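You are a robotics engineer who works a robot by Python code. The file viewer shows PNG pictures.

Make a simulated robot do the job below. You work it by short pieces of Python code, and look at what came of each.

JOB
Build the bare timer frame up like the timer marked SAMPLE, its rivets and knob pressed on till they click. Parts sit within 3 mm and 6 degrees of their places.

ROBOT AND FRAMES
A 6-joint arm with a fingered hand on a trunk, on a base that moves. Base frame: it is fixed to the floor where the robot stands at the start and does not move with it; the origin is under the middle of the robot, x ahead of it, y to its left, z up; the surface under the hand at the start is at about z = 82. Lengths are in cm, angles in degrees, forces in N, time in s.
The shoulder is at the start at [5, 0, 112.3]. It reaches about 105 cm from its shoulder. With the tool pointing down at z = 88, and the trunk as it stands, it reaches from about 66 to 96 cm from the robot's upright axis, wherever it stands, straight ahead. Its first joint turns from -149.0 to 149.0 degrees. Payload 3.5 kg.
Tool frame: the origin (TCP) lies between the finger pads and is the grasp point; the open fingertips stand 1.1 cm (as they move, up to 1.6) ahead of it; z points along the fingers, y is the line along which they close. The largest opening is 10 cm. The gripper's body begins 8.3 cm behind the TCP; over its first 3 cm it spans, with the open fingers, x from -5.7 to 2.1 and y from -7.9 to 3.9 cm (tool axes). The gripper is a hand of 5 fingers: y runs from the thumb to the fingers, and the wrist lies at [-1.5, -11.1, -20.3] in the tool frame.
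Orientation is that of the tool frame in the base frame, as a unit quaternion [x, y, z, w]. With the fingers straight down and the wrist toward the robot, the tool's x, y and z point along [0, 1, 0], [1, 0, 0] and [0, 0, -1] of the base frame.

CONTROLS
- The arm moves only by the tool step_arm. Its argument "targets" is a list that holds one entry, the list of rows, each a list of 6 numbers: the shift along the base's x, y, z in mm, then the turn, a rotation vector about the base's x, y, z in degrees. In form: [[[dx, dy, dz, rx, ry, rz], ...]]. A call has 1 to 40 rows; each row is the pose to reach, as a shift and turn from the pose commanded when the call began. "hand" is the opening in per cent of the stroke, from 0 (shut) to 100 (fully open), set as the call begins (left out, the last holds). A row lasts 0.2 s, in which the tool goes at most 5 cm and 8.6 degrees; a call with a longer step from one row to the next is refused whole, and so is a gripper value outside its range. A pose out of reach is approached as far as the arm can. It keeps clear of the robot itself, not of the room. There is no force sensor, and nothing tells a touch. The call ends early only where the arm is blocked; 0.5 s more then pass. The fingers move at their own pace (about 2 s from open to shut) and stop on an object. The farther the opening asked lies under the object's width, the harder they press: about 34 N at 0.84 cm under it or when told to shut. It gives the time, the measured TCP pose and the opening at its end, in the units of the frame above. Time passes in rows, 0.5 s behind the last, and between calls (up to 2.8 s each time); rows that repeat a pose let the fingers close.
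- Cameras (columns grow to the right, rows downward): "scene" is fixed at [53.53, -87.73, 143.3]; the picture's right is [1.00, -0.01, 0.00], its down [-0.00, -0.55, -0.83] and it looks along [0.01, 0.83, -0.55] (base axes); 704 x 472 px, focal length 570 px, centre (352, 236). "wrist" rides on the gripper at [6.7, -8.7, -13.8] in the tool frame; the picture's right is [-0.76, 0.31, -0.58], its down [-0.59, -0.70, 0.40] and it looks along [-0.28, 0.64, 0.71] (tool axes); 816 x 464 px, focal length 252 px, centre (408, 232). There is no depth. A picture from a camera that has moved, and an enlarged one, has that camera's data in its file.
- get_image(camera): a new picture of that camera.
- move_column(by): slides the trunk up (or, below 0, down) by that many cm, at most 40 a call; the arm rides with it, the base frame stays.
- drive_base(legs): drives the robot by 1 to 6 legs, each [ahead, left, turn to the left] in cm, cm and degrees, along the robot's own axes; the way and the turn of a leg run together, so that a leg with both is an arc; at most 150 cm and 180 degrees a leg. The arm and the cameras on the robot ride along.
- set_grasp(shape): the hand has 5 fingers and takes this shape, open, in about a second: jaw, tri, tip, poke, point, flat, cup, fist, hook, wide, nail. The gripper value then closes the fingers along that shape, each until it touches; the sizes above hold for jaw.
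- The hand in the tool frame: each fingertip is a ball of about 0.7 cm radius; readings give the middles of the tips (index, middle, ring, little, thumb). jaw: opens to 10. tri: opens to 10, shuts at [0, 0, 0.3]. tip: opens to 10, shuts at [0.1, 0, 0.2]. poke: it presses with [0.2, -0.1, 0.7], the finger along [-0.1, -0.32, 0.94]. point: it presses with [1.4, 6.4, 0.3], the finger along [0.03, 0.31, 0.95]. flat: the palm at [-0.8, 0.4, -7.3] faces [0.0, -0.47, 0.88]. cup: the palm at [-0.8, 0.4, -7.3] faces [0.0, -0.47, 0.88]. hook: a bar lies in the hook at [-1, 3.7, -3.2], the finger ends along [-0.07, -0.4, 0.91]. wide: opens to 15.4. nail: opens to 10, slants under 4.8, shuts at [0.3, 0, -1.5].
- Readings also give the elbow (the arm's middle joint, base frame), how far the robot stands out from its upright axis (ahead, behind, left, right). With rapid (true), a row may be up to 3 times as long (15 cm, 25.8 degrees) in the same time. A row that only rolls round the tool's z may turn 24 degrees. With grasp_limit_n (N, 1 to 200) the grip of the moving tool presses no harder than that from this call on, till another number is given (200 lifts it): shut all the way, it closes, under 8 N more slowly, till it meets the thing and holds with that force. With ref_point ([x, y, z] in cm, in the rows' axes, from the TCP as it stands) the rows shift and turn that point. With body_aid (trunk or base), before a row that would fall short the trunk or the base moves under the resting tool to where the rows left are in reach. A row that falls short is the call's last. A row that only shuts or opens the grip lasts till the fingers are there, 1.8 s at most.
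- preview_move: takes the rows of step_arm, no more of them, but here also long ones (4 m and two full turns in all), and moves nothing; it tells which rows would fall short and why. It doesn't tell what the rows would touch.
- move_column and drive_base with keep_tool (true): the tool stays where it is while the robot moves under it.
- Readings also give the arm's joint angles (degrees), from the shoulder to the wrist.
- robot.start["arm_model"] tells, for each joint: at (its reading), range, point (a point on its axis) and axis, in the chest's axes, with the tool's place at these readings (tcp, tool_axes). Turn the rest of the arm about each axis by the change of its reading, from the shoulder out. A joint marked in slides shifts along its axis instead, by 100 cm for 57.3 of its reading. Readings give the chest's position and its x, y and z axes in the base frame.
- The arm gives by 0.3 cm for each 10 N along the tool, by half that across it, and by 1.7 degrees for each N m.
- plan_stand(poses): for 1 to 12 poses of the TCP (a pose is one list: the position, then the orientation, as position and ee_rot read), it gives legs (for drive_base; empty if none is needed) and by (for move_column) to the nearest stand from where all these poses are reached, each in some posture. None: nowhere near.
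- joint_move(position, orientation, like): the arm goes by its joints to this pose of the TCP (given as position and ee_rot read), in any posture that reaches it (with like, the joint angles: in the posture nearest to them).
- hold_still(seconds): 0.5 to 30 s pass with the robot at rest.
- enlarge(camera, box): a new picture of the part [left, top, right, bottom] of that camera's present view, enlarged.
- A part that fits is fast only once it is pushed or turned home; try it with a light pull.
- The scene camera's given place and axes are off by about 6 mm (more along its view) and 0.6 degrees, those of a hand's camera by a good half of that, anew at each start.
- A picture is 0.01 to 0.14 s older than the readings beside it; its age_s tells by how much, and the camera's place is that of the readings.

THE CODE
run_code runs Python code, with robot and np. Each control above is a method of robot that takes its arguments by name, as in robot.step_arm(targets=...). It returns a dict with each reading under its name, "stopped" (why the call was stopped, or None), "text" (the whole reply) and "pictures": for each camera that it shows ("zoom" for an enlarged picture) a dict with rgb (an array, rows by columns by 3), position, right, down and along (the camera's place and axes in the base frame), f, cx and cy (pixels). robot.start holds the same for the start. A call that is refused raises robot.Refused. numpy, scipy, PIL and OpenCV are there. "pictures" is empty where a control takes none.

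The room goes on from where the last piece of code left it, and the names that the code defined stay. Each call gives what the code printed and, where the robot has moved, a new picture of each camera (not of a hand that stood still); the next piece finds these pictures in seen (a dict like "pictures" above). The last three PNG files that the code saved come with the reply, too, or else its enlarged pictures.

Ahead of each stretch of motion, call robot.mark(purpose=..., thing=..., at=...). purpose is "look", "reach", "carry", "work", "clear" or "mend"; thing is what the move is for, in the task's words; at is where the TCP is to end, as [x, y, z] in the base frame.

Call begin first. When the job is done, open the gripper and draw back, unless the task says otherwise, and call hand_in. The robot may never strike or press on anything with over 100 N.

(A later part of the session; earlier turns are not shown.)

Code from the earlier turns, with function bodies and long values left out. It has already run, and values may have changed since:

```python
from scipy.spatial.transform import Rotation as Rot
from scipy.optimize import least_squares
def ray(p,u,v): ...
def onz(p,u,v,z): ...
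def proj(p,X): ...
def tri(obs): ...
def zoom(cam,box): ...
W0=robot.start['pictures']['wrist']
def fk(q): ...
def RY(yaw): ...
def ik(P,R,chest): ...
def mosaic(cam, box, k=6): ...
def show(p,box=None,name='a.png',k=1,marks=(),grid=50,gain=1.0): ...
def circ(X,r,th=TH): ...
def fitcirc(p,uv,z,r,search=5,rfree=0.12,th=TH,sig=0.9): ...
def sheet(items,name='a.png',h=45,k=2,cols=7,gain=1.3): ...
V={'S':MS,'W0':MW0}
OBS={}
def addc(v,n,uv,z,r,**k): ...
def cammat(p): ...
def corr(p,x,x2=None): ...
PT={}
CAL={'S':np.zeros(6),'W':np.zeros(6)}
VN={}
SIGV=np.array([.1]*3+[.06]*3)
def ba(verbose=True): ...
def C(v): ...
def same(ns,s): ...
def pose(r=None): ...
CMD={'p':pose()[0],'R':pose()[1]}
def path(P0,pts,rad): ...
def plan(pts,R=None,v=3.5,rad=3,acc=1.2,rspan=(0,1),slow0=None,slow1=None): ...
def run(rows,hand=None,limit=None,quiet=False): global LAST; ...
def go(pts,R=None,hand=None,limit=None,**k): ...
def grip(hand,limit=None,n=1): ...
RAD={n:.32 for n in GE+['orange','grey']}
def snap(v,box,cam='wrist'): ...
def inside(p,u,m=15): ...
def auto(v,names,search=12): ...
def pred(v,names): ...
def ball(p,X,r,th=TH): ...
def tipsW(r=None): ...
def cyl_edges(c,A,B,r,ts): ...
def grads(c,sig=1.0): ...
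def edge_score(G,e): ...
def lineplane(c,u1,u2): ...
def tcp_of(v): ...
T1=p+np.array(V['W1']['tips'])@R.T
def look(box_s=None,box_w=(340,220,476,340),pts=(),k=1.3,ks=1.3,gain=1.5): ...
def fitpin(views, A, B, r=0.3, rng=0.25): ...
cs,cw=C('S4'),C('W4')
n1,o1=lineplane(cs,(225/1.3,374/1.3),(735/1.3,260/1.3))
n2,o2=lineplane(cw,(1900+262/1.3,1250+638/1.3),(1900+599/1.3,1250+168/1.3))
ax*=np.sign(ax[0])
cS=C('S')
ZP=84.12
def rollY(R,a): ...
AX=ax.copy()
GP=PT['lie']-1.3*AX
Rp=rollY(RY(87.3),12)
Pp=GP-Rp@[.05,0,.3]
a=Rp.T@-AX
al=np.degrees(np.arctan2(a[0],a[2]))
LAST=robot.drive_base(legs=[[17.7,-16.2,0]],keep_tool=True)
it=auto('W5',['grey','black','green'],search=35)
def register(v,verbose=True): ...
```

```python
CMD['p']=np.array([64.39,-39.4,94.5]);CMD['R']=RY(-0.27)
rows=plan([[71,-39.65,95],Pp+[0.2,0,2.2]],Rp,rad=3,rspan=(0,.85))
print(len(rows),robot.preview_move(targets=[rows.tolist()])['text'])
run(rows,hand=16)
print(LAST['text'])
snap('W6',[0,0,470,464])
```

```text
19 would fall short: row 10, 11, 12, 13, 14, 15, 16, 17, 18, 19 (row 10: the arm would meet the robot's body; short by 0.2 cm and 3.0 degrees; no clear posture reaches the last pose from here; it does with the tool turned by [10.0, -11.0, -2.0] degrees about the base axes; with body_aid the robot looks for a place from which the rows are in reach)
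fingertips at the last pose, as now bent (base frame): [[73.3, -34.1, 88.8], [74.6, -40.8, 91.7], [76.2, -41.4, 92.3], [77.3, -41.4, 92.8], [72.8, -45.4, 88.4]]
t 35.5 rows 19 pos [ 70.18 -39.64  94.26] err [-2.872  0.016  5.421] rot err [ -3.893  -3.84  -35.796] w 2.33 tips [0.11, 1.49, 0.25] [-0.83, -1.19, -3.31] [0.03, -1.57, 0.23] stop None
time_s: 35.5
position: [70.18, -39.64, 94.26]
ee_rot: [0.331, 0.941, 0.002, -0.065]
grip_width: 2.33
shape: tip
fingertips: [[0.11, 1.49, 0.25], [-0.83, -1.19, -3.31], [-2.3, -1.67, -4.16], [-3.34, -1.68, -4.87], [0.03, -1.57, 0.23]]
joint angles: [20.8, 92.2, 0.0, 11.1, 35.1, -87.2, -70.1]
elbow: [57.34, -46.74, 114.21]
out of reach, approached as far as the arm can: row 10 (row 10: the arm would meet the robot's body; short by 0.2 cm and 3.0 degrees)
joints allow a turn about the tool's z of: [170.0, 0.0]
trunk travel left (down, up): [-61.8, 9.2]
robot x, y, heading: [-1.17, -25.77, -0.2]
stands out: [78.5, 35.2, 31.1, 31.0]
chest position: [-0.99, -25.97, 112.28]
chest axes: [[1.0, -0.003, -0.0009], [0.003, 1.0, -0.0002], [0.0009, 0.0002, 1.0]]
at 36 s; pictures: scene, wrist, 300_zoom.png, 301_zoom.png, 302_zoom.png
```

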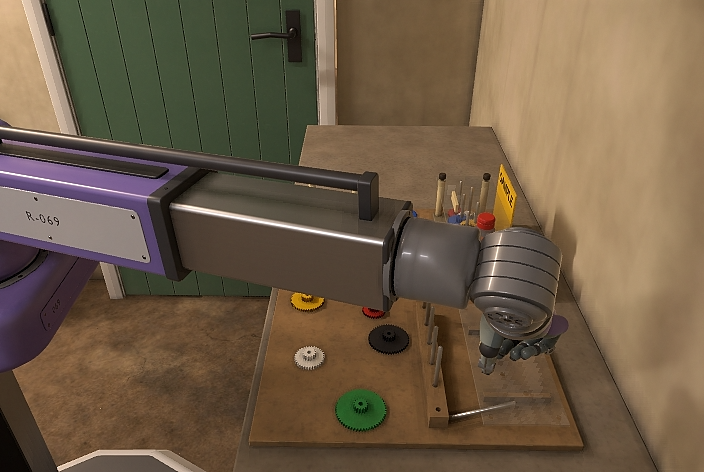

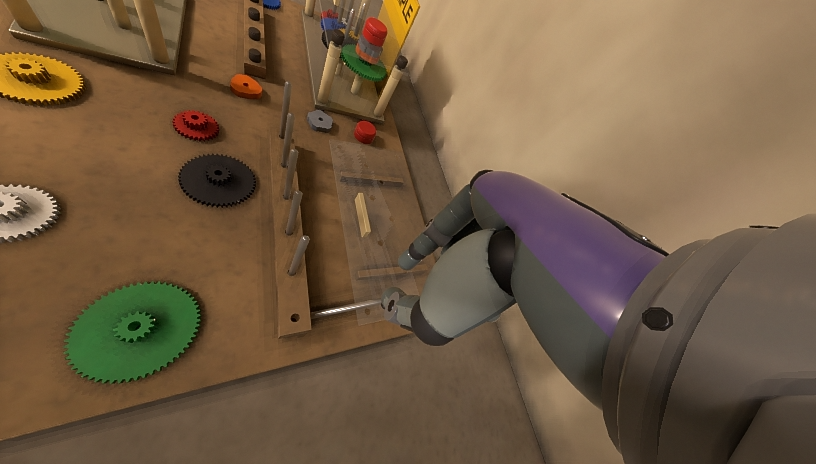

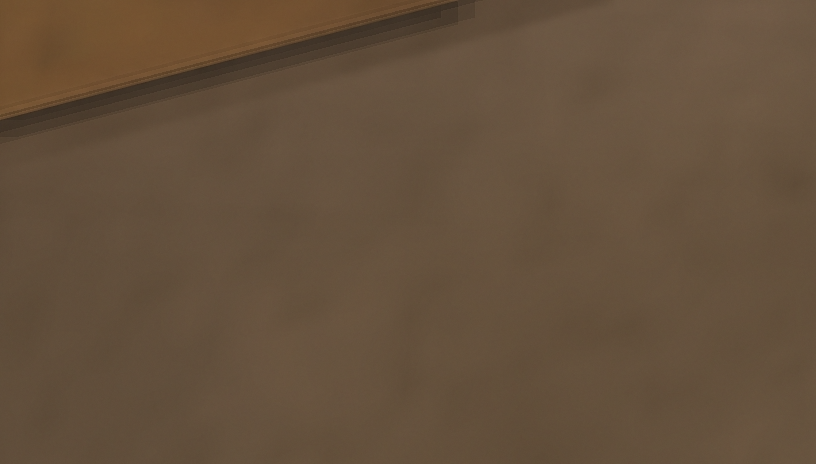

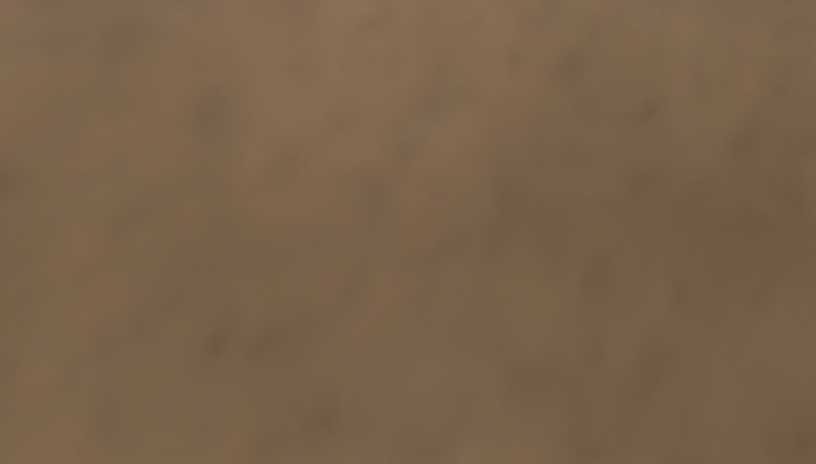

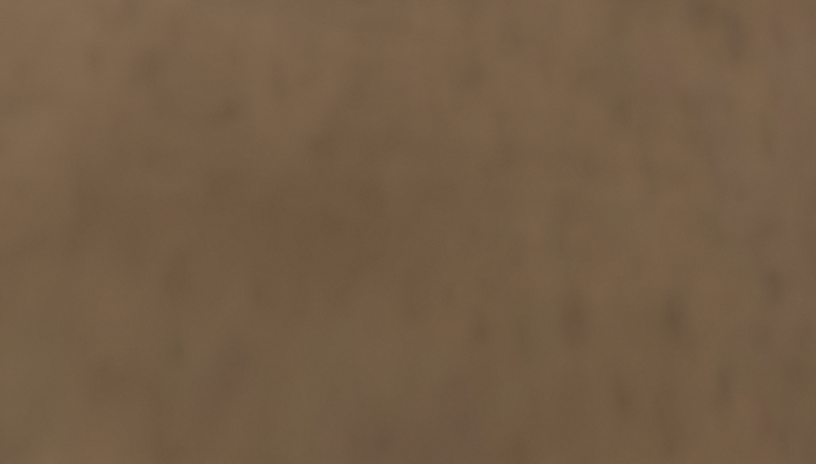

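```python
it=auto('W6',['grey','black','green','red','yellow','white','orange'],search=25)
RAD['k5']=.37;it+=auto('W6',['k5'],search=25)
sheet(it+pred('W6',['r%d'%i for i in range(5)]),cols=7,h=60,k=1.5)
CMD['p'],CMD['R']=tcp_of('W6')
def prev(P,R,via=()):
    rv=np.degrees(Rot.from_matrix(R@CMD['R'].T).as_rotvec())
    rows=[list((np.array(P)-CMD['p'])*10)+list(rv)]
    t=robot.preview_move(targets=[rows])['text'].split('\n')[0];return t
def Rgrasp(al,gam,sgn=1):
    # pin's long end along (sgn*sin al,0,cos al) in the tool; gam turns the hand about the pin
    R=rollY(RY(87.3 if sgn>0 else -92.7),sgn*(67.82-al))
    return Rot.from_rotvec(AX*np.radians(gam)).as_matrix()@R
ch=np.array([-1,-26,112.3])
for sgn in (1,-1):
  for al in (55,65,75):
    for gam in (-20,-10,0,10,20):
        R=Rgrasp(al,gam,sgn);P=GP-R@[.05,0,.3]
        print(sgn,al,gam,ik(P,R,ch)[0].round(0),prev(P,R)[:90])
```

```text
1 55 -20 [ 14.  87.  16.  18. -98. -88.] would fall short: row 1 (row 1: the arm would meet the robot's body; short by 8.1 cm and 3
1 55 -10 [  17.   87.   17.   26. -102.  -93.] would fall short: row 1 (row 1: the arm would meet the robot's body; short by 8.1 cm and 3
1 55 0 [  19.   85.   18.   33. -106.  -98.] would fall short: row 1 (row 1: the arm would meet the robot's body; short by 8.1 cm and 3
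1 55 10 [  20.   84.   19.   40. -111. -103.] would fall short: row 1 (row 1: the arm would meet the robot's body; short by 8.1 cm and 4
1 55 20 [  22.   83.   20.   47. -116. -106.] would fall short: row 1 (row 1: the arm would meet the robot's body; short by 8.1 cm and 4
1 65 -20 [ 14.  88.  14.  18. -90. -94.] would fall short: row 1 (row 1: the arm would meet the robot's body; short by 8.1 cm and 3
1 65 -10 [ 17.  87.  15.  27. -94. -99.] would fall short: row 1 (row 1: the arm would meet the robot's body; short by 8.1 cm and 3
1 65 0 [  19.   86.   16.   35.  -99. -104.] would fall short: row 1 (row 1: the arm would meet the robot's body; short by 8.1 cm and 3
1 65 10 [  21.   84.   17.   42. -104. -109.] would fall short: row 1 (row 1: the arm would meet the robot's body; short by 8.1 cm and 4
1 65 20 [  23.   83.   18.   49. -109. -112.] would fall short: row 1 (row 1: the arm would meet the robot's body; short by 8.1 cm and 4
1 75 -20 [  15.   88.   12.   19.  -82. -100.] would fall short: row 1 (row 1: the arm would meet the robot's body; short by 8.1 cm and 3
1 75 -10 [  18.   87.   13.   29.  -87. -106.] would fall short: row 1 (row 1: the arm would meet the robot's body; short by 8.1 cm and 3
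1 75 0 [  20.   86.   14.   37.  -92. -111.] would fall short: row 1 (row 1: the arm would meet the robot's body; short by 8.1 cm and 3
1 75 10 [  22.   84.   15.   45.  -97. -115.] would fall short: row 1 (row 1: the arm would meet the robot's body; short by 8.1 cm and 4
1 75 20 [  24.   82.   16.   53. -103. -118.] would fall short: row 1 (row 1: the arm would meet the robot's body; short by 8.1 cm and 4
-1 55 -20 [  -2.   82.   16.  -52. -105.   97.] every row is in reach
-1 55 -10 [  -0.   84.   15.  -45. -101.   91.] every row is in reach
-1 55 0 [  2.  86.  14. -37. -97.  85.] every row is in reach
-1 55 10 [  5.  87.  14. -29. -94.  79.] every row is in reach
-1 55 20 [  8.  88.  14. -20. -93.  72.] every row is in reach
-1 65 -20 [ -3.  82.  14. -53. -97. 103.] every row is in reach
-1 65 -10 [ -0.  84.  13. -45. -93.  98.] every row is in reach
-1 65 0 [  2.  86.  12. -37. -89.  91.] every row is in reach
-1 65 10 [  5.  87.  12. -28. -86.  84.] every row is in reach
-1 65 20 [  8.  88.  12. -18. -85.  77.] every row is in reach
-1 75 -20 [ -3.  81.  12. -56. -90. 110.] every row is in reach
-1 75 -10 [ -1.  83.  11. -47. -85. 104.] every row is in reach
-1 75 0 [  2.  85.  10. -38. -81.  98.] every row is in reach
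-1 75 10 [  5.  86.  10. -28. -78.  90.] every row is in reach
-1 75 20 [  9.  87.  10. -17. -76.  83.] every row is in reach
at 36 s; pictures: scene, wrist, a.png
```

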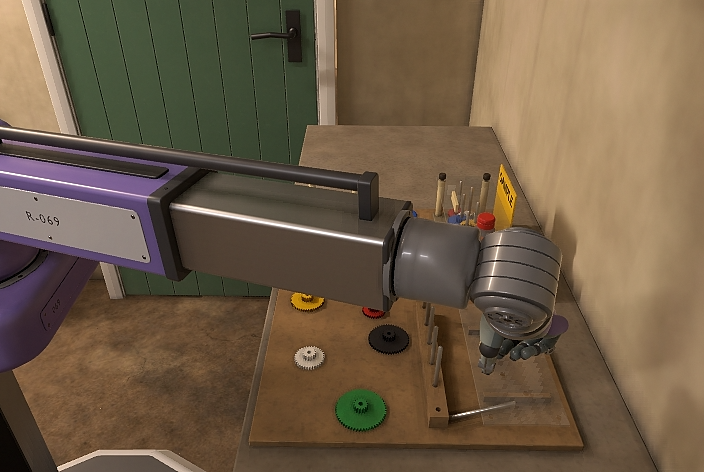

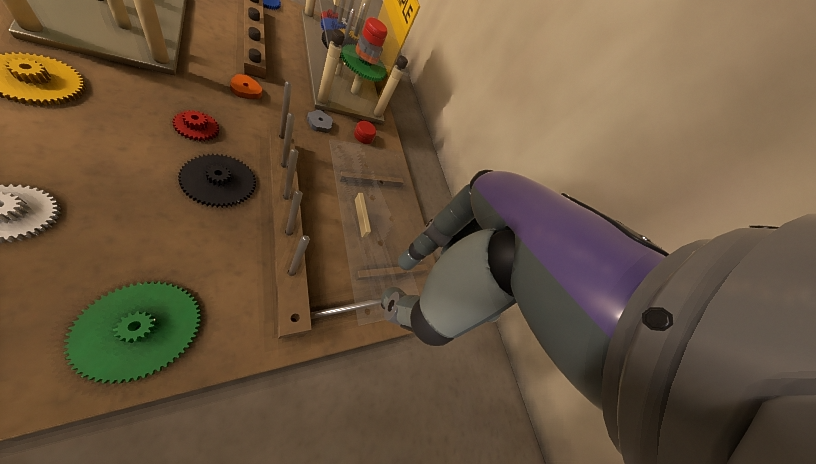

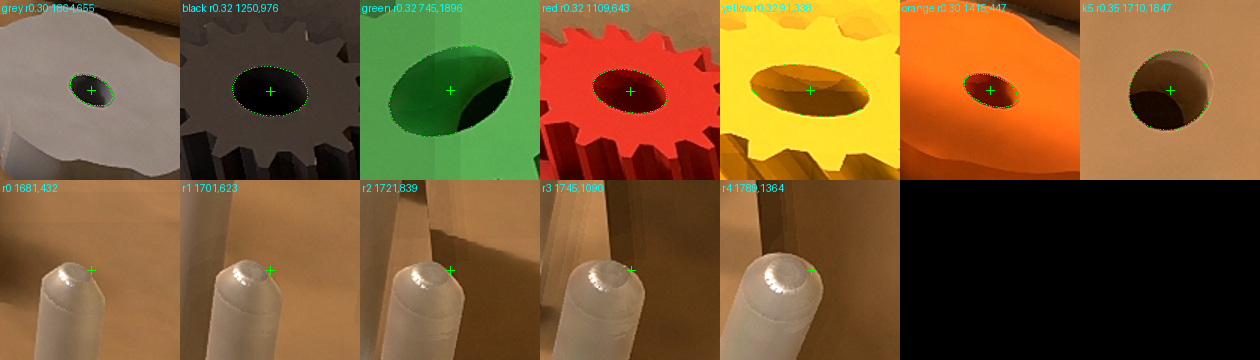

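```python
for n,o,u in zip(['r0','r1','r2','r3','r4'],[(1681,432),(1701,623),(1721,839),(1745,1090),(1789,1364)],[(70,270-180),(245-180,269-180),(427-360,271-180),(608-540,272-180),(786-720,272-180)]):
    OBS['W6',n]=np.array(o)+np.array(u)/1.5
ba()
for n in ['k5','lie','r4','b6','pNL','pFL','pFR','green']: print(n,PT[n])
print(PT['ti1']-T1[0],PT['tt1']-T1[4])
CMD['p'],CMD['R']=tcp_of('W6');print(CMD['p'],pose()[0])
GP=PT['lie']-1.3*AX
Rp=Rgrasp(58,0,-1);Pp=GP-Rp@[.05,0,.3];print(Pp,Rp.T@-AX)
def safe(rows):
    t=robot.preview_move(targets=[np.round(rows,3).tolist()])['text'].split('\n')[0]
    if not t.startswith('every row'): raise RuntimeError(t)
def go(pts,R=None,hand=None,limit=None,**k):
    rows=plan(pts,R,**k);safe(rows);return run(rows,hand,limit)
rows=plan([[72.5,-39.65,93.5],Pp+[0.2,0,2.0]],Rp,rad=2,rspan=(0,1));print(len(rows));safe(rows)
print(np.linalg.norm(np.diff(rows[:,3:],axis=0),axis=1).max())
```

```text
S [ 0.248  0.005 -0.132 -0.79  -0.167 -0.503] [0.075 0.131 0.106 0.147 0.101 0.169] 
W [-0.339 -0.214 -0.137 -0.034  0.081 -0.197] [0.102 0.09  0.121 0.064 0.065 0.073]
S n 24 rms 0.17  []
W0 n 16 rms 0.52 [ 0.066  0.003 -0.071  0.039  0.016 -0.016] []
W1 n 14 rms 0.59 [ 0.024  0.025  0.016  0.046 -0.032 -0.016] []
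S1 n 2 rms 0.48  []
W2 n 8 rms 0.71 [ 0.028 -0.001 -0.041 -0.062 -0.009  0.071] []
W3 n 9 rms 0.69 [-0.044 -0.017 -0.041 -0.106  0.022 -0.067] []
S3 n 1 rms 0.42  []
W4 n 10 rms 0.83 [-0.021 -0.017  0.148 -0.022  0.041 -0.008] []
S4 n 2 rms 0.09  []
W5 n 3 rms 0.34 [-0.032  0.007  0.037  0.064  0.021 -0.112] []
W6 n 12 rms 0.62 [-0.055  0.01  -0.043  0.075 -0.026  0.148] []
k5 [ 64.168 -39.563  85.531]
lie [ 73.838 -39.718  86.862]
r4 [ 64.455 -35.338  92.389]
b6 [50.603 -6.028 88.727]
pNL [45.157 -9.788 91.985]
pFL [45.645 11.108 91.984]
pFR [54.21  10.918 91.984]
green [ 54.348 -37.925  84.725]
[-0.041 -0.021 -0.018] [ 0.029 -0.009  0.   ]
[ 70.1   -39.562  94.415] [ 70.18 -39.64  94.26]
[ 72.638 -39.662  86.675] [-0.848  0.     0.53 ]
28
7.703446847404838
at 36 s; pictures: scene, wrist
```

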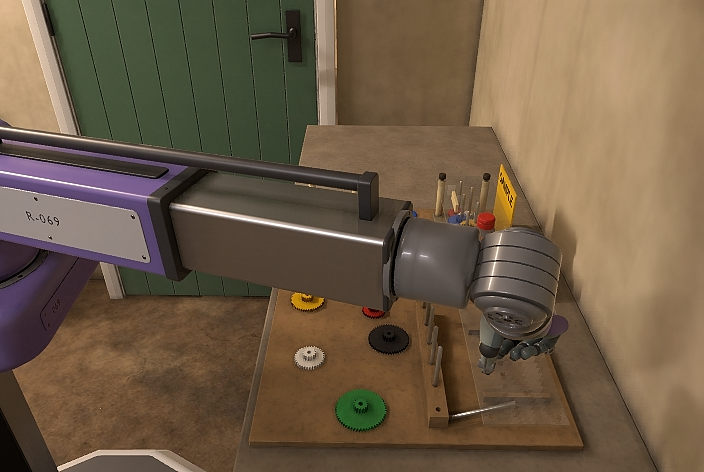

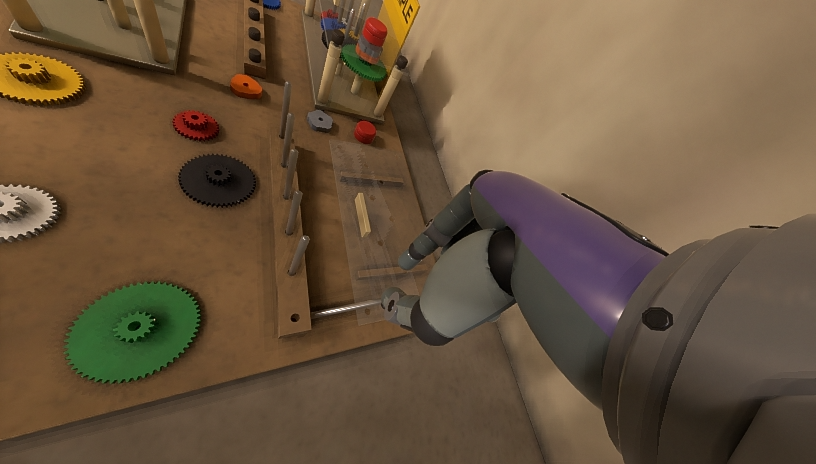

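```python
robot.mark(purpose='mend',thing='fallen pin',at=Pp.round(2).tolist())
run(rows,hand=17)
look(pts=[PT['lie'],GP])
```

```text
t 41.6 rows 28 pos [ 72.84 -39.77  88.45] err [ 0.002 -0.108 -0.225] rot err [ 0.021 -0.065  0.282] w 1.74 tips [0.16, 1.58, 0.25] [-0.97, -1.16, -3.17] [0.01, -1.6, 0.28] stop None
tcp by camera [ 73.03  -39.641  88.58 ] cmd [ 72.838 -39.662  88.675]
at 42 s; pictures: scene, wrist, a.png, b.png
```

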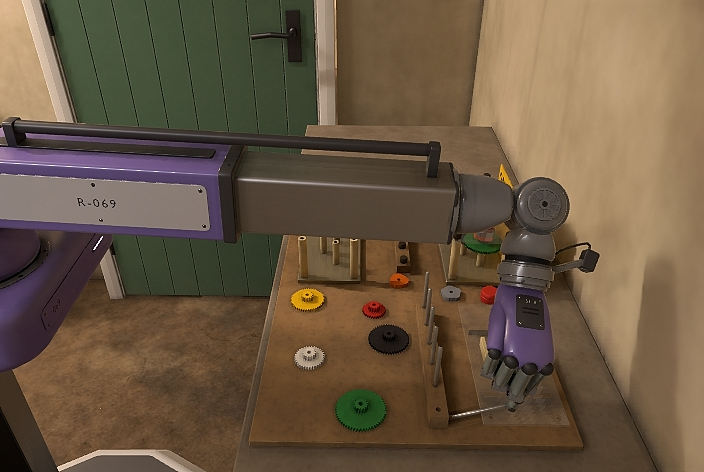

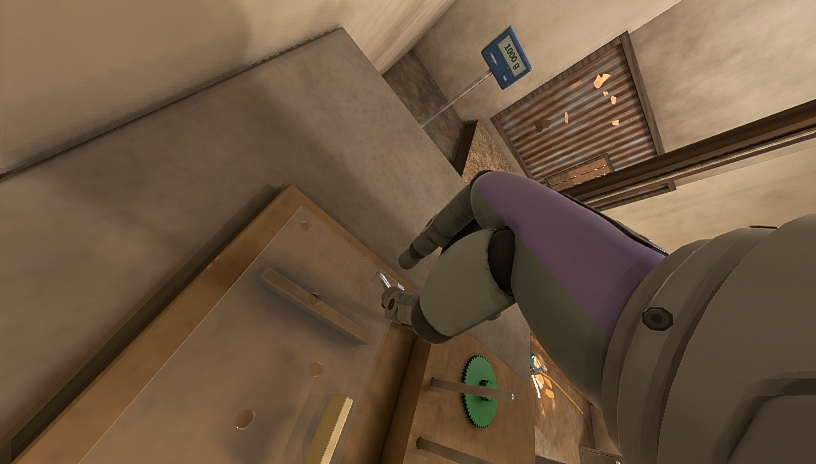

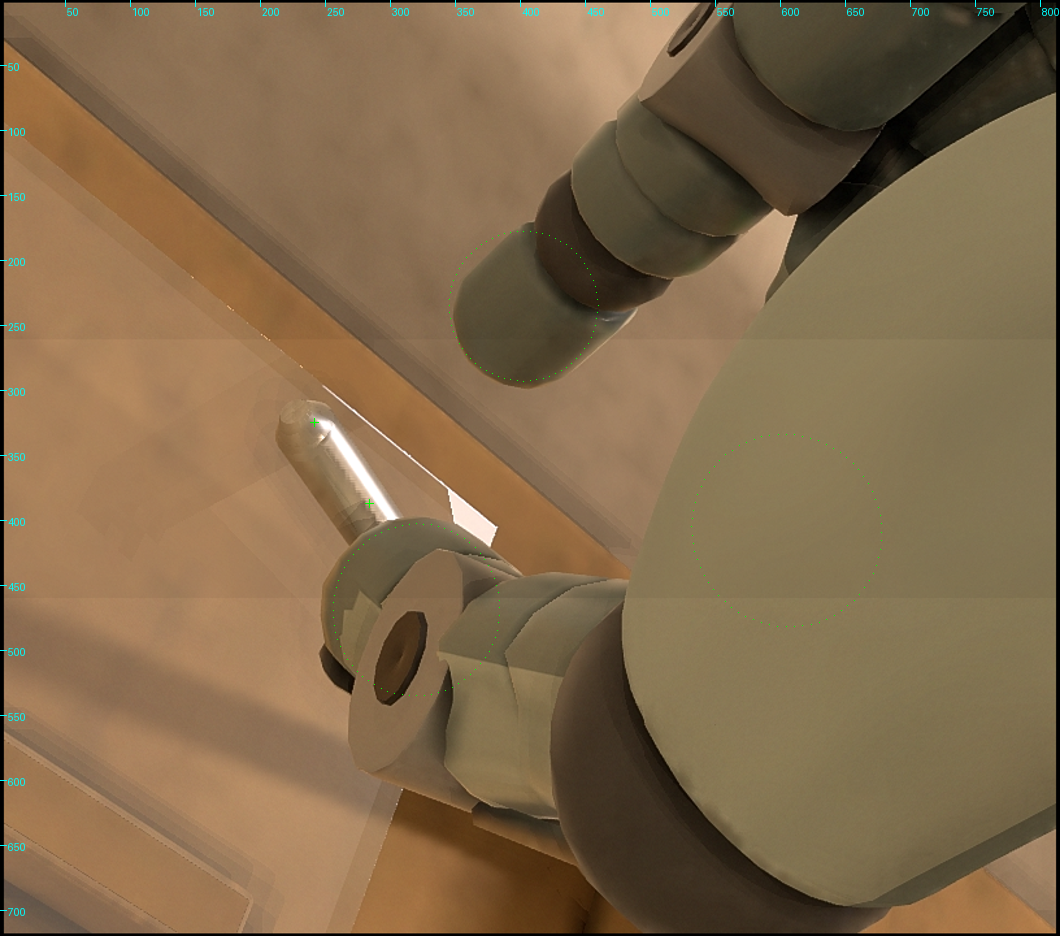

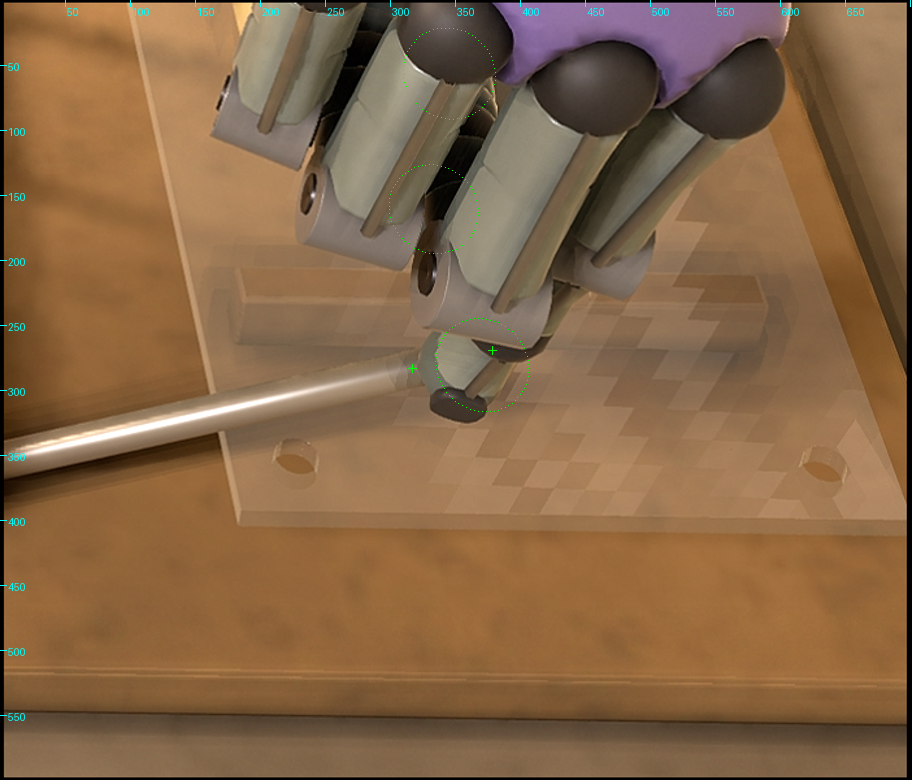

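```python
snap('W7',[340,250,560,464])
OBS['W7','lie']=np.array([229,319-180.])
sheet(pred('W7',['lie','r4','green'])+[('lie',V['W7'],OBS['W7','lie'],[OBS['W7','lie']])],cols=4,h=50,k=3)
```

```text
at 42 s; pictures: a.png
```

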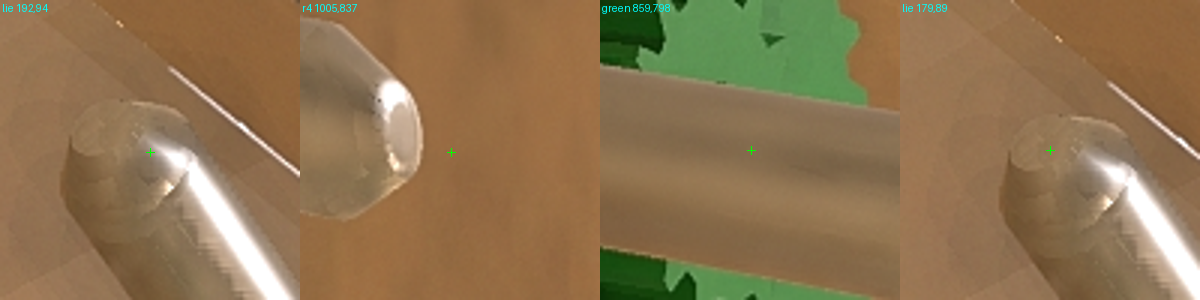

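```python
OBS['W7','lie']=np.array([225.3,136.7]);OBS['W7','r4']=np.array([1039,881.])
ba(False);print(CAL,VN['W7'],PT['lie'])
p,R=tcp_of('W7');print(p,p-CMD['p'],np.degrees(Rot.from_matrix(R@CMD['R'].T).as_rotvec()))
CMD['p']=p.copy();GP=PT['lie']-1.3*AX;Pp=GP-Rp@[.08,0,.26]
robot.mark(purpose='mend',thing='fallen pin',at=Pp.round(2).tolist())
go(Pp,v=1.0,hand=13)
look(pts=[PT['lie'],GP])
```

```text
{'S': array([ 0.23 ,  0.029, -0.14 , -0.789, -0.174, -0.642]), 'W': array([-0.338, -0.198, -0.134,  0.004,  0.085, -0.173])} [-0.003  0.025 -0.006 -0.071 -0.003  0.038] [ 73.918 -39.753  86.814]
[ 72.952 -39.644  88.622] [ 0.114  0.018 -0.053] [ 0.201 -0.047  0.104]
t 42.7 rows 3 pos [ 72.53 -39.72  86.54] err [-0.151 -0.025 -0.053] rot err [ 0.021 -0.065  0.282] w 2.02 tips [0.16, 1.31, 0.27] [-0.97, -1.16, -3.17] [0.08, -1.41, 0.35] stop None
tcp by camera [ 72.791 -39.824  86.509] cmd [ 72.681 -39.695  86.593]
at 44 s; pictures: scene, wrist, a.png, b.png
```

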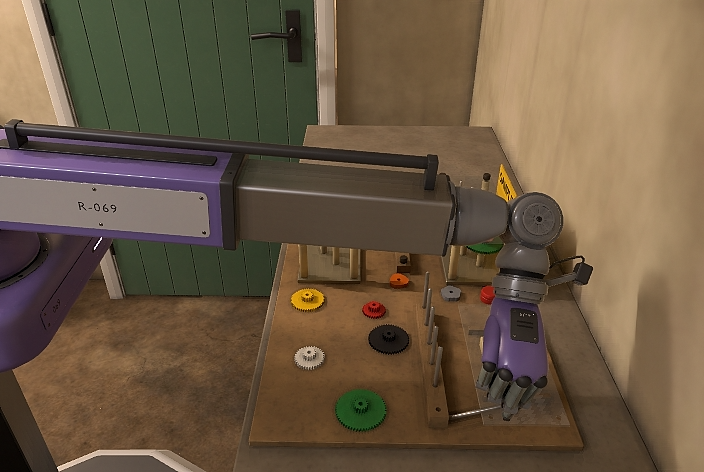

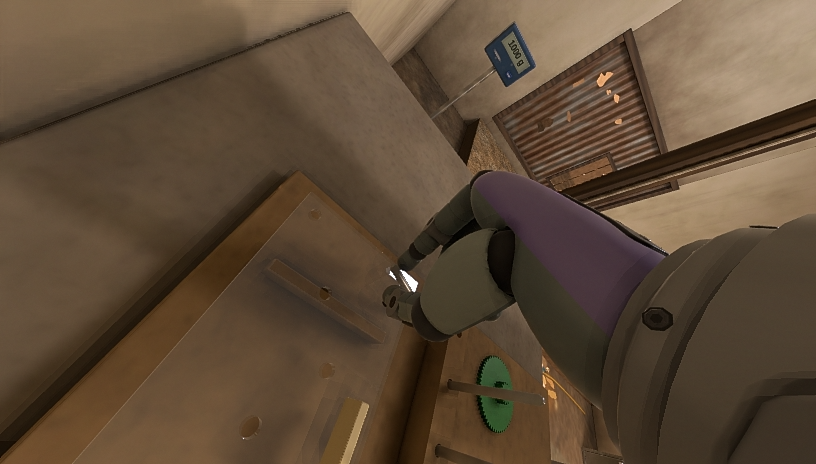

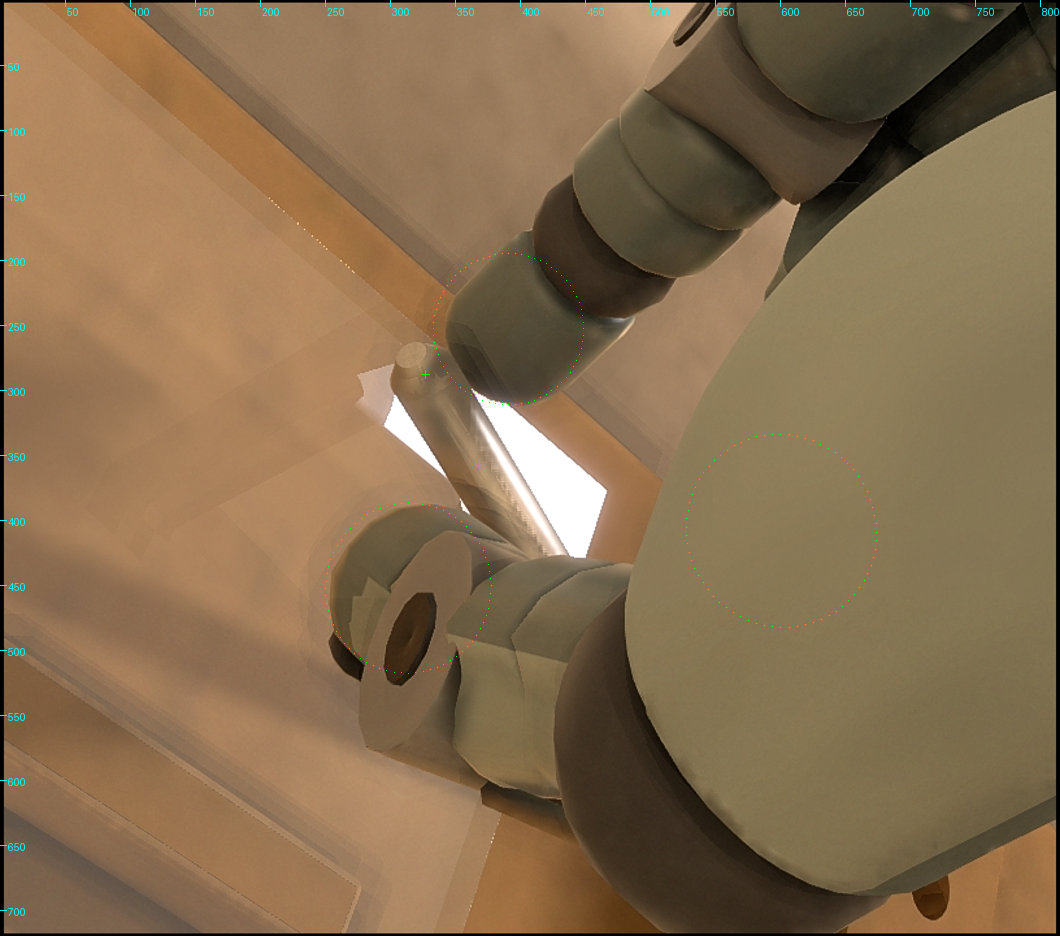

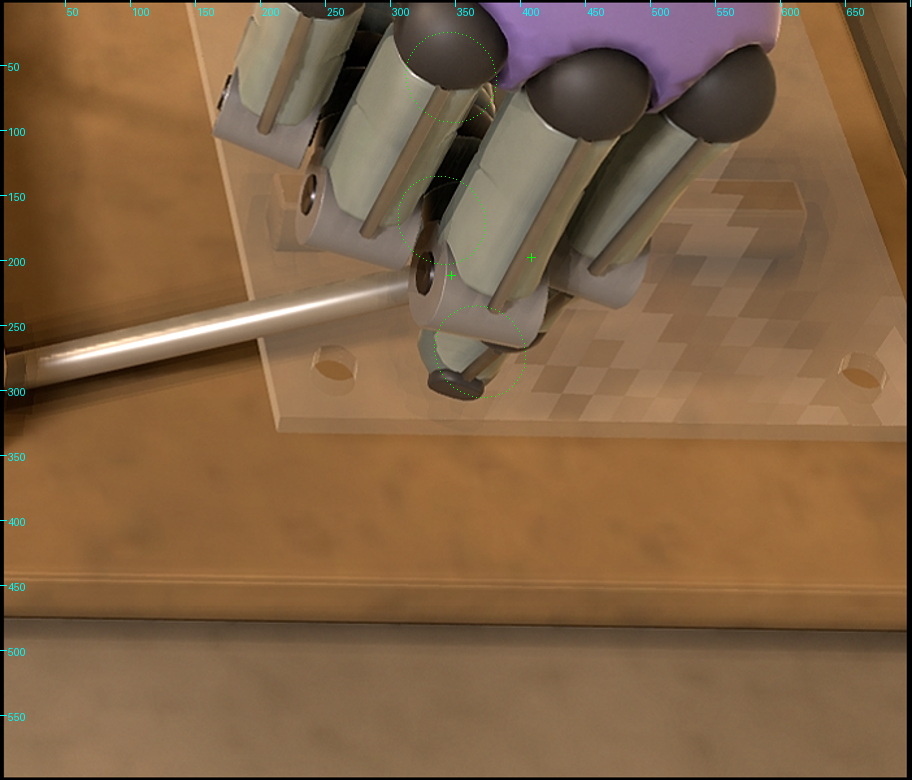

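```python
snap('W8',[340,220,560,464])
OBS['W8','lie']=np.array([411,354])/1.3
sheet(pred('W8',['lie','r4']),cols=4,h=50,k=3)
```

```text
at 47 s; pictures: a.png
```

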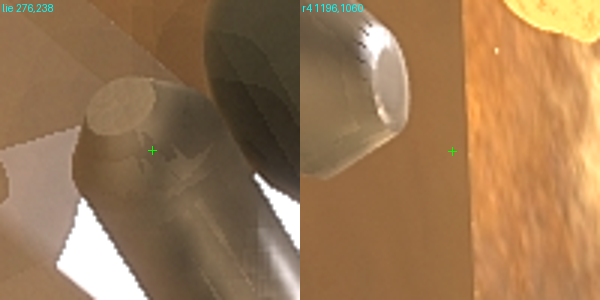

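```python
OBS['W8','lie']=np.array([276+121/3,238+106/3]);OBS['W8','r4']=np.array([1196+90/3,1060+80/3])
SIGV[:]=[.08,.08,.08,.1,.1,.1]
register('W8');p,R=tcp_of('W8');c=C('W8')
e=R.T@(PT['lie']-p);a=R.T@AX;print('end',e,'axis',a,'at x=0.05',e+a*(0.05-e[0])/a[0])
for u,z in [((516/1.3,328/1.3),.27),((422/1.3,597/1.3),.35)]:
    o,d=ray(c,*u);o=R.T@(o-p);d=R.T@d;print(o+d*(z-o[2])/d[2])
```

```text
W8 VN [ 0.015  0.036 -0.015 -0.111  0.138  0.119] res {'lie': 0.3, 'r4': 0.3} tcp [ 72.671 -39.681  86.641] tcp-cmd [-0.01   0.014  0.048] rot [ 0.179 -0.076  0.192]
end [ 1.201  0.017 -0.382] axis [ 0.849  0.002 -0.529] at x=0.05 [0.05  0.014 0.336]
[0.094 1.367 0.27 ]
[-0.071 -1.416  0.35 ]
at 47 s; pictures: none, as the robot has not moved
```

```python
robot.mark(purpose='mend',thing='fallen pin',at=CMD['p'].round(2).tolist())
grip(3)
look(pts=[PT['lie'],GP])
```

```text
t 49.0 rows 1 pos [ 72.53 -39.71  86.56] err [-0.151 -0.015 -0.033] rot err [ 0.021 -0.065  0.282] w 0.8 tips [0.07, 1.09, 0.25] [-0.97, -1.16, -3.17] [0.02, -1.0, 0.29] stop None
tcp by camera [ 72.792 -39.816  86.519] cmd [ 72.681 -39.695  86.593]
at 49 s; pictures: scene, wrist, a.png, b.png
```

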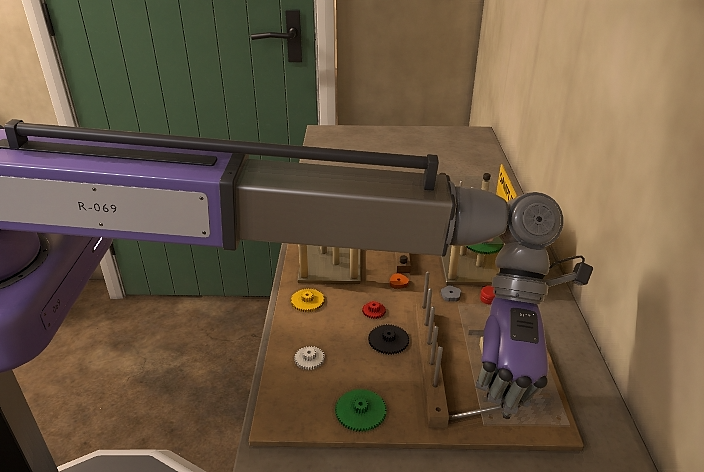

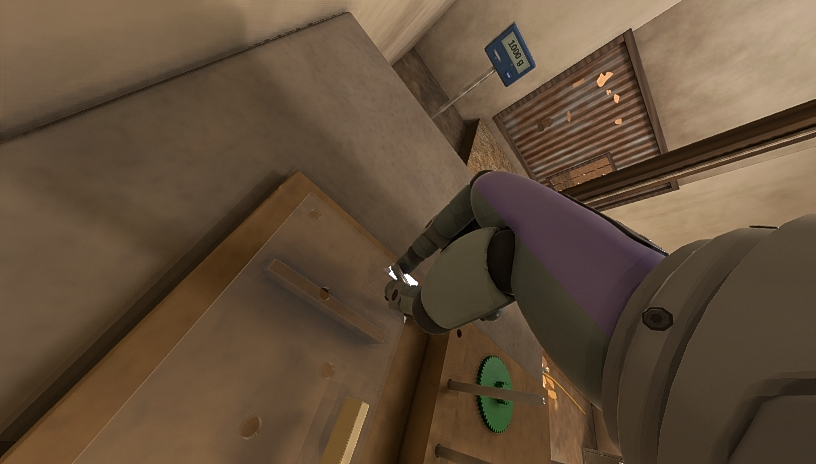

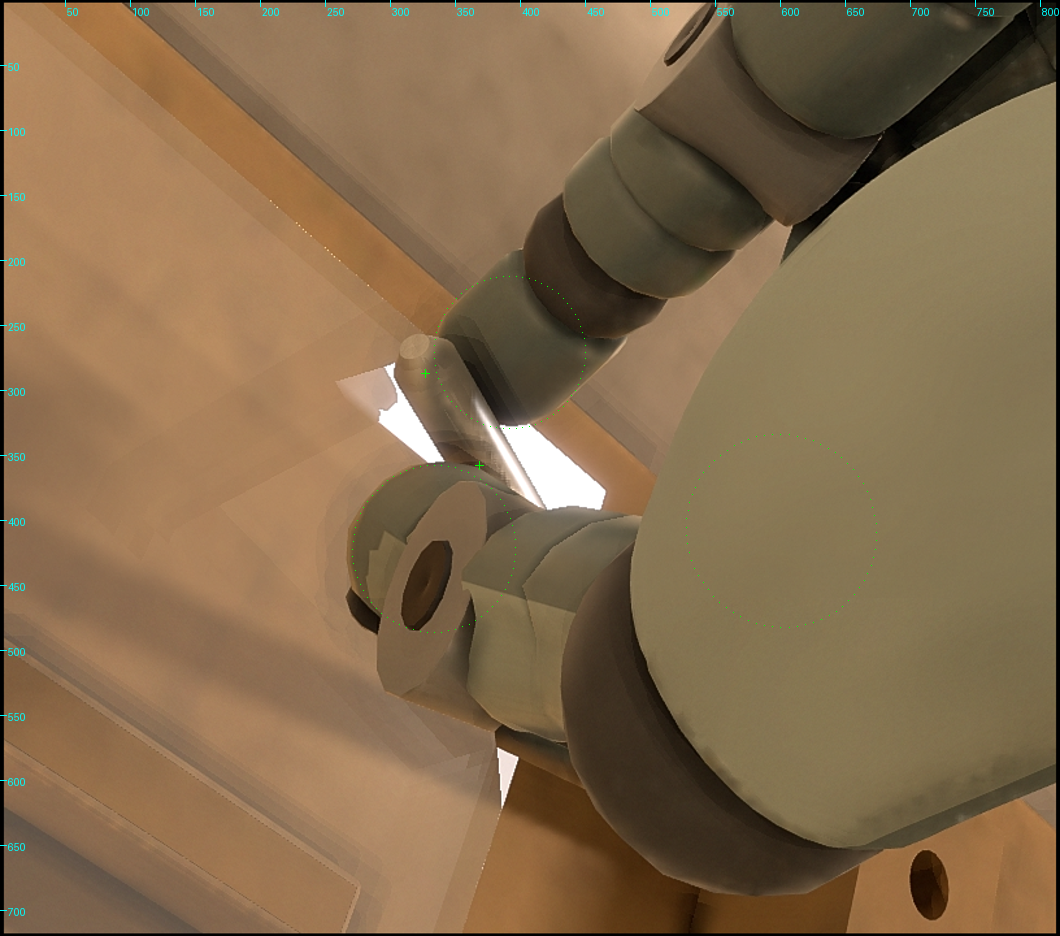

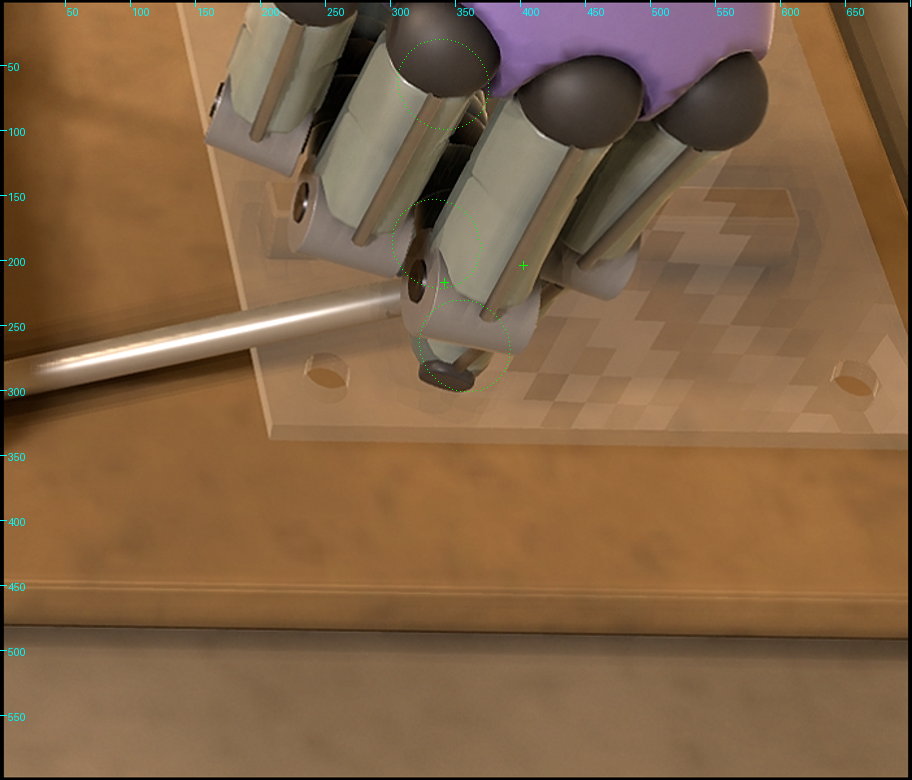

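```python
cS=C('S');xw=onz(cS,1252,1541,85.5);print(xw,onz(cS,1139,1541,85.5))
off=CMD['p']-GP
def arcP(th):
    t=np.radians(th);return np.array([xw[0]+0.15+7.7*np.cos(t),GP[1]+.047*7.7*(np.cos(np.radians(22.2))-np.cos(t)),84.0+7.7*np.sin(t)])+off
print(CMD['p'],arcP(22.2),arcP(50))
robot.mark(purpose='mend',thing='fallen pin',at=arcP(80).round(2).tolist())
go([arcP(t) for t in (24,30,37,44,50)],v=.8,rad=.4)
look(box_s=[420,345,560,440])
```

```text
[ 65.366 -40.787  85.5  ] [ 62.996 -40.775  85.5  ]
[ 72.681 -39.695  86.593] [ 72.611 -39.695  87.179] [ 70.431 -39.592  90.168]
t 50.6 rows 6 pos [ 70.51 -39.55  90.21] err [0.079 0.042 0.042] rot err [ 0.018 -0.179  0.282] w 0.3 tips [0.11, 0.88, 0.15] [-0.89, -1.06, -3.21] [-0.05, -0.92, 0.28] stop None
tcp by camera [ 70.62  -39.577  90.277] cmd [ 70.431 -39.592  90.168]
at 51 s; pictures: scene, wrist, a.png, b.png
```

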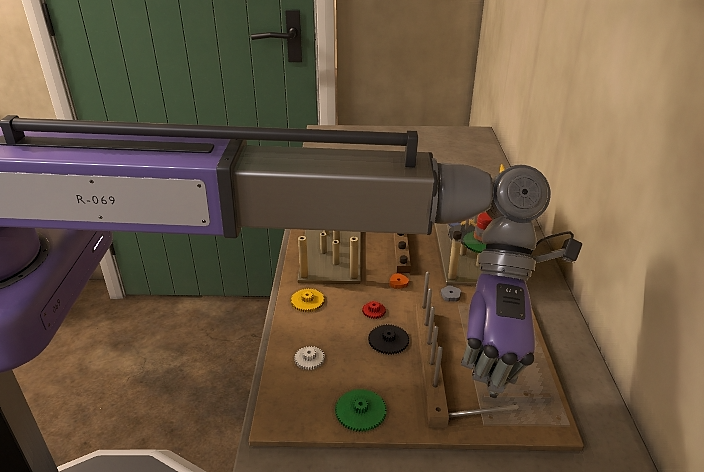

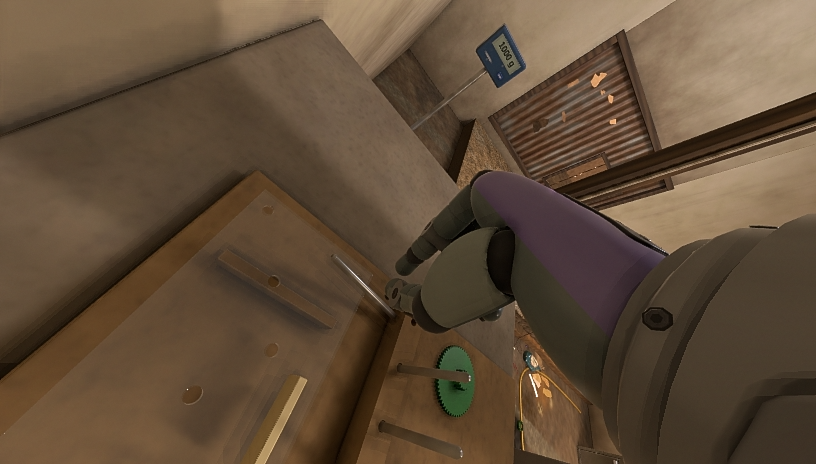

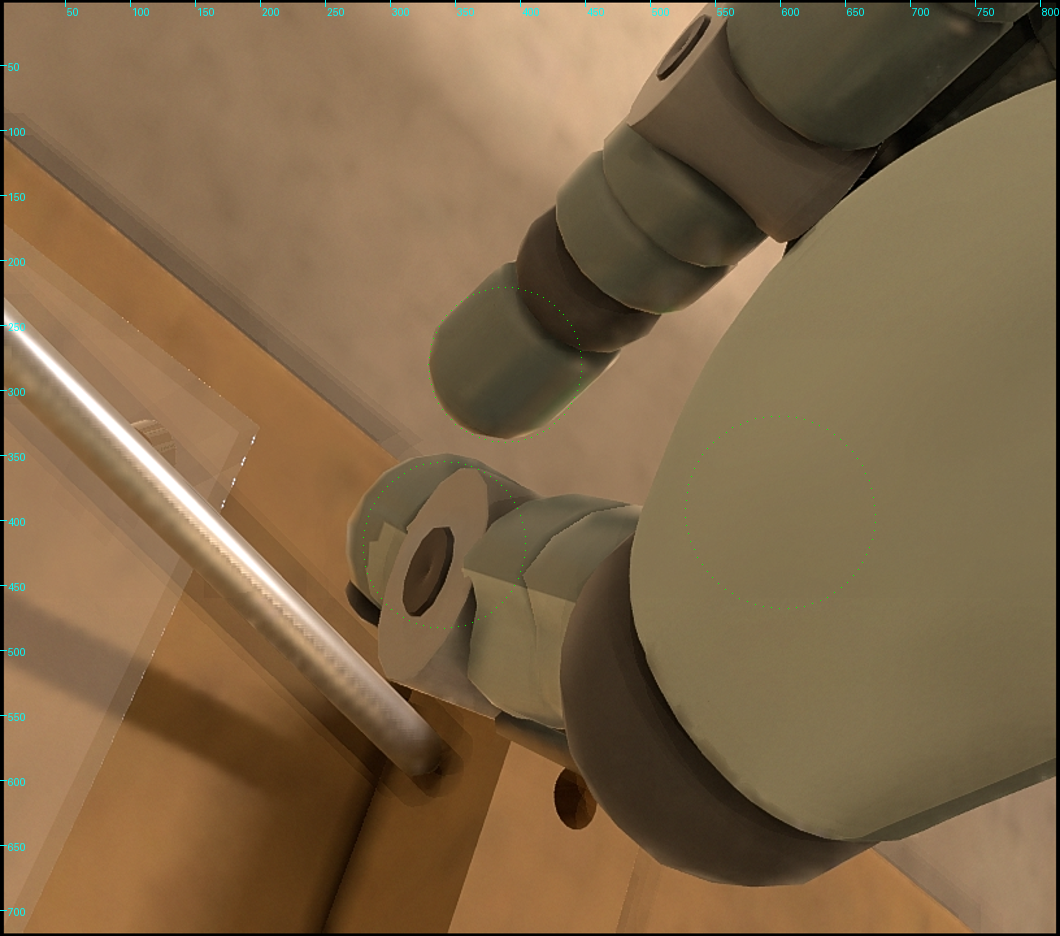

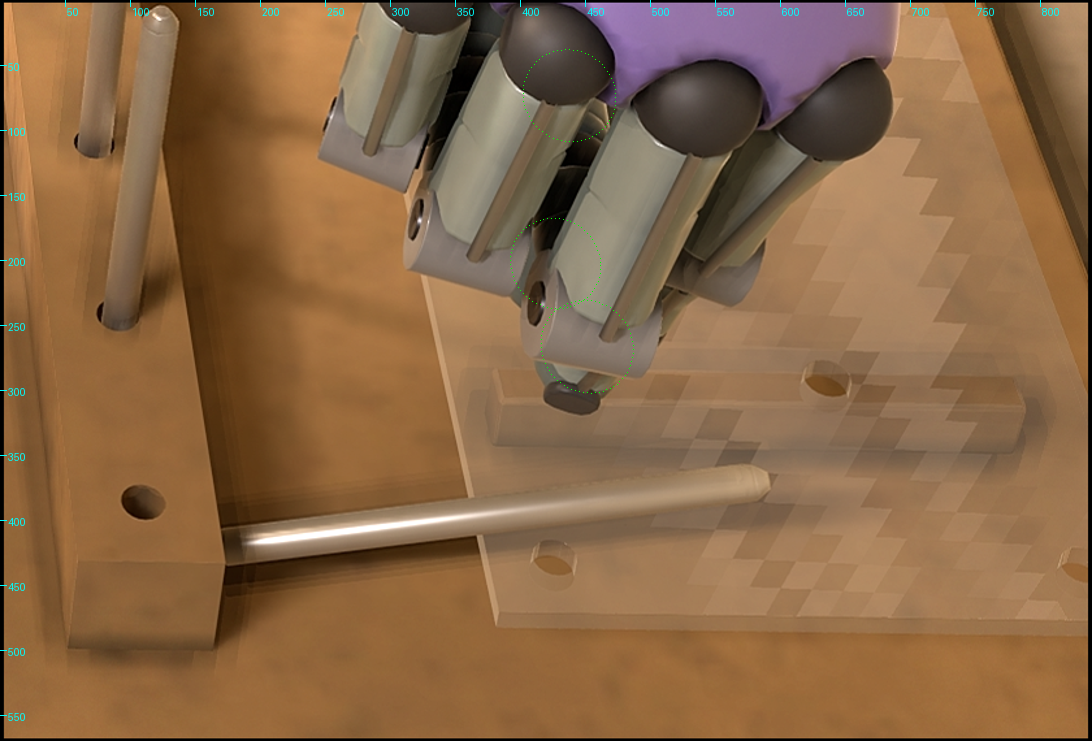

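```python
V['S9']=V['tmps'];snap('W9',[300,230,560,464])
show(V['W9'],[100,80,800,700],'c.png',k=1.3,gain=1.3)
sheet(pred('W9',['r4','r3','k5']),cols=4,h=60,k=2.5)
```

```text
at 51 s; pictures: c.png, a.png
```

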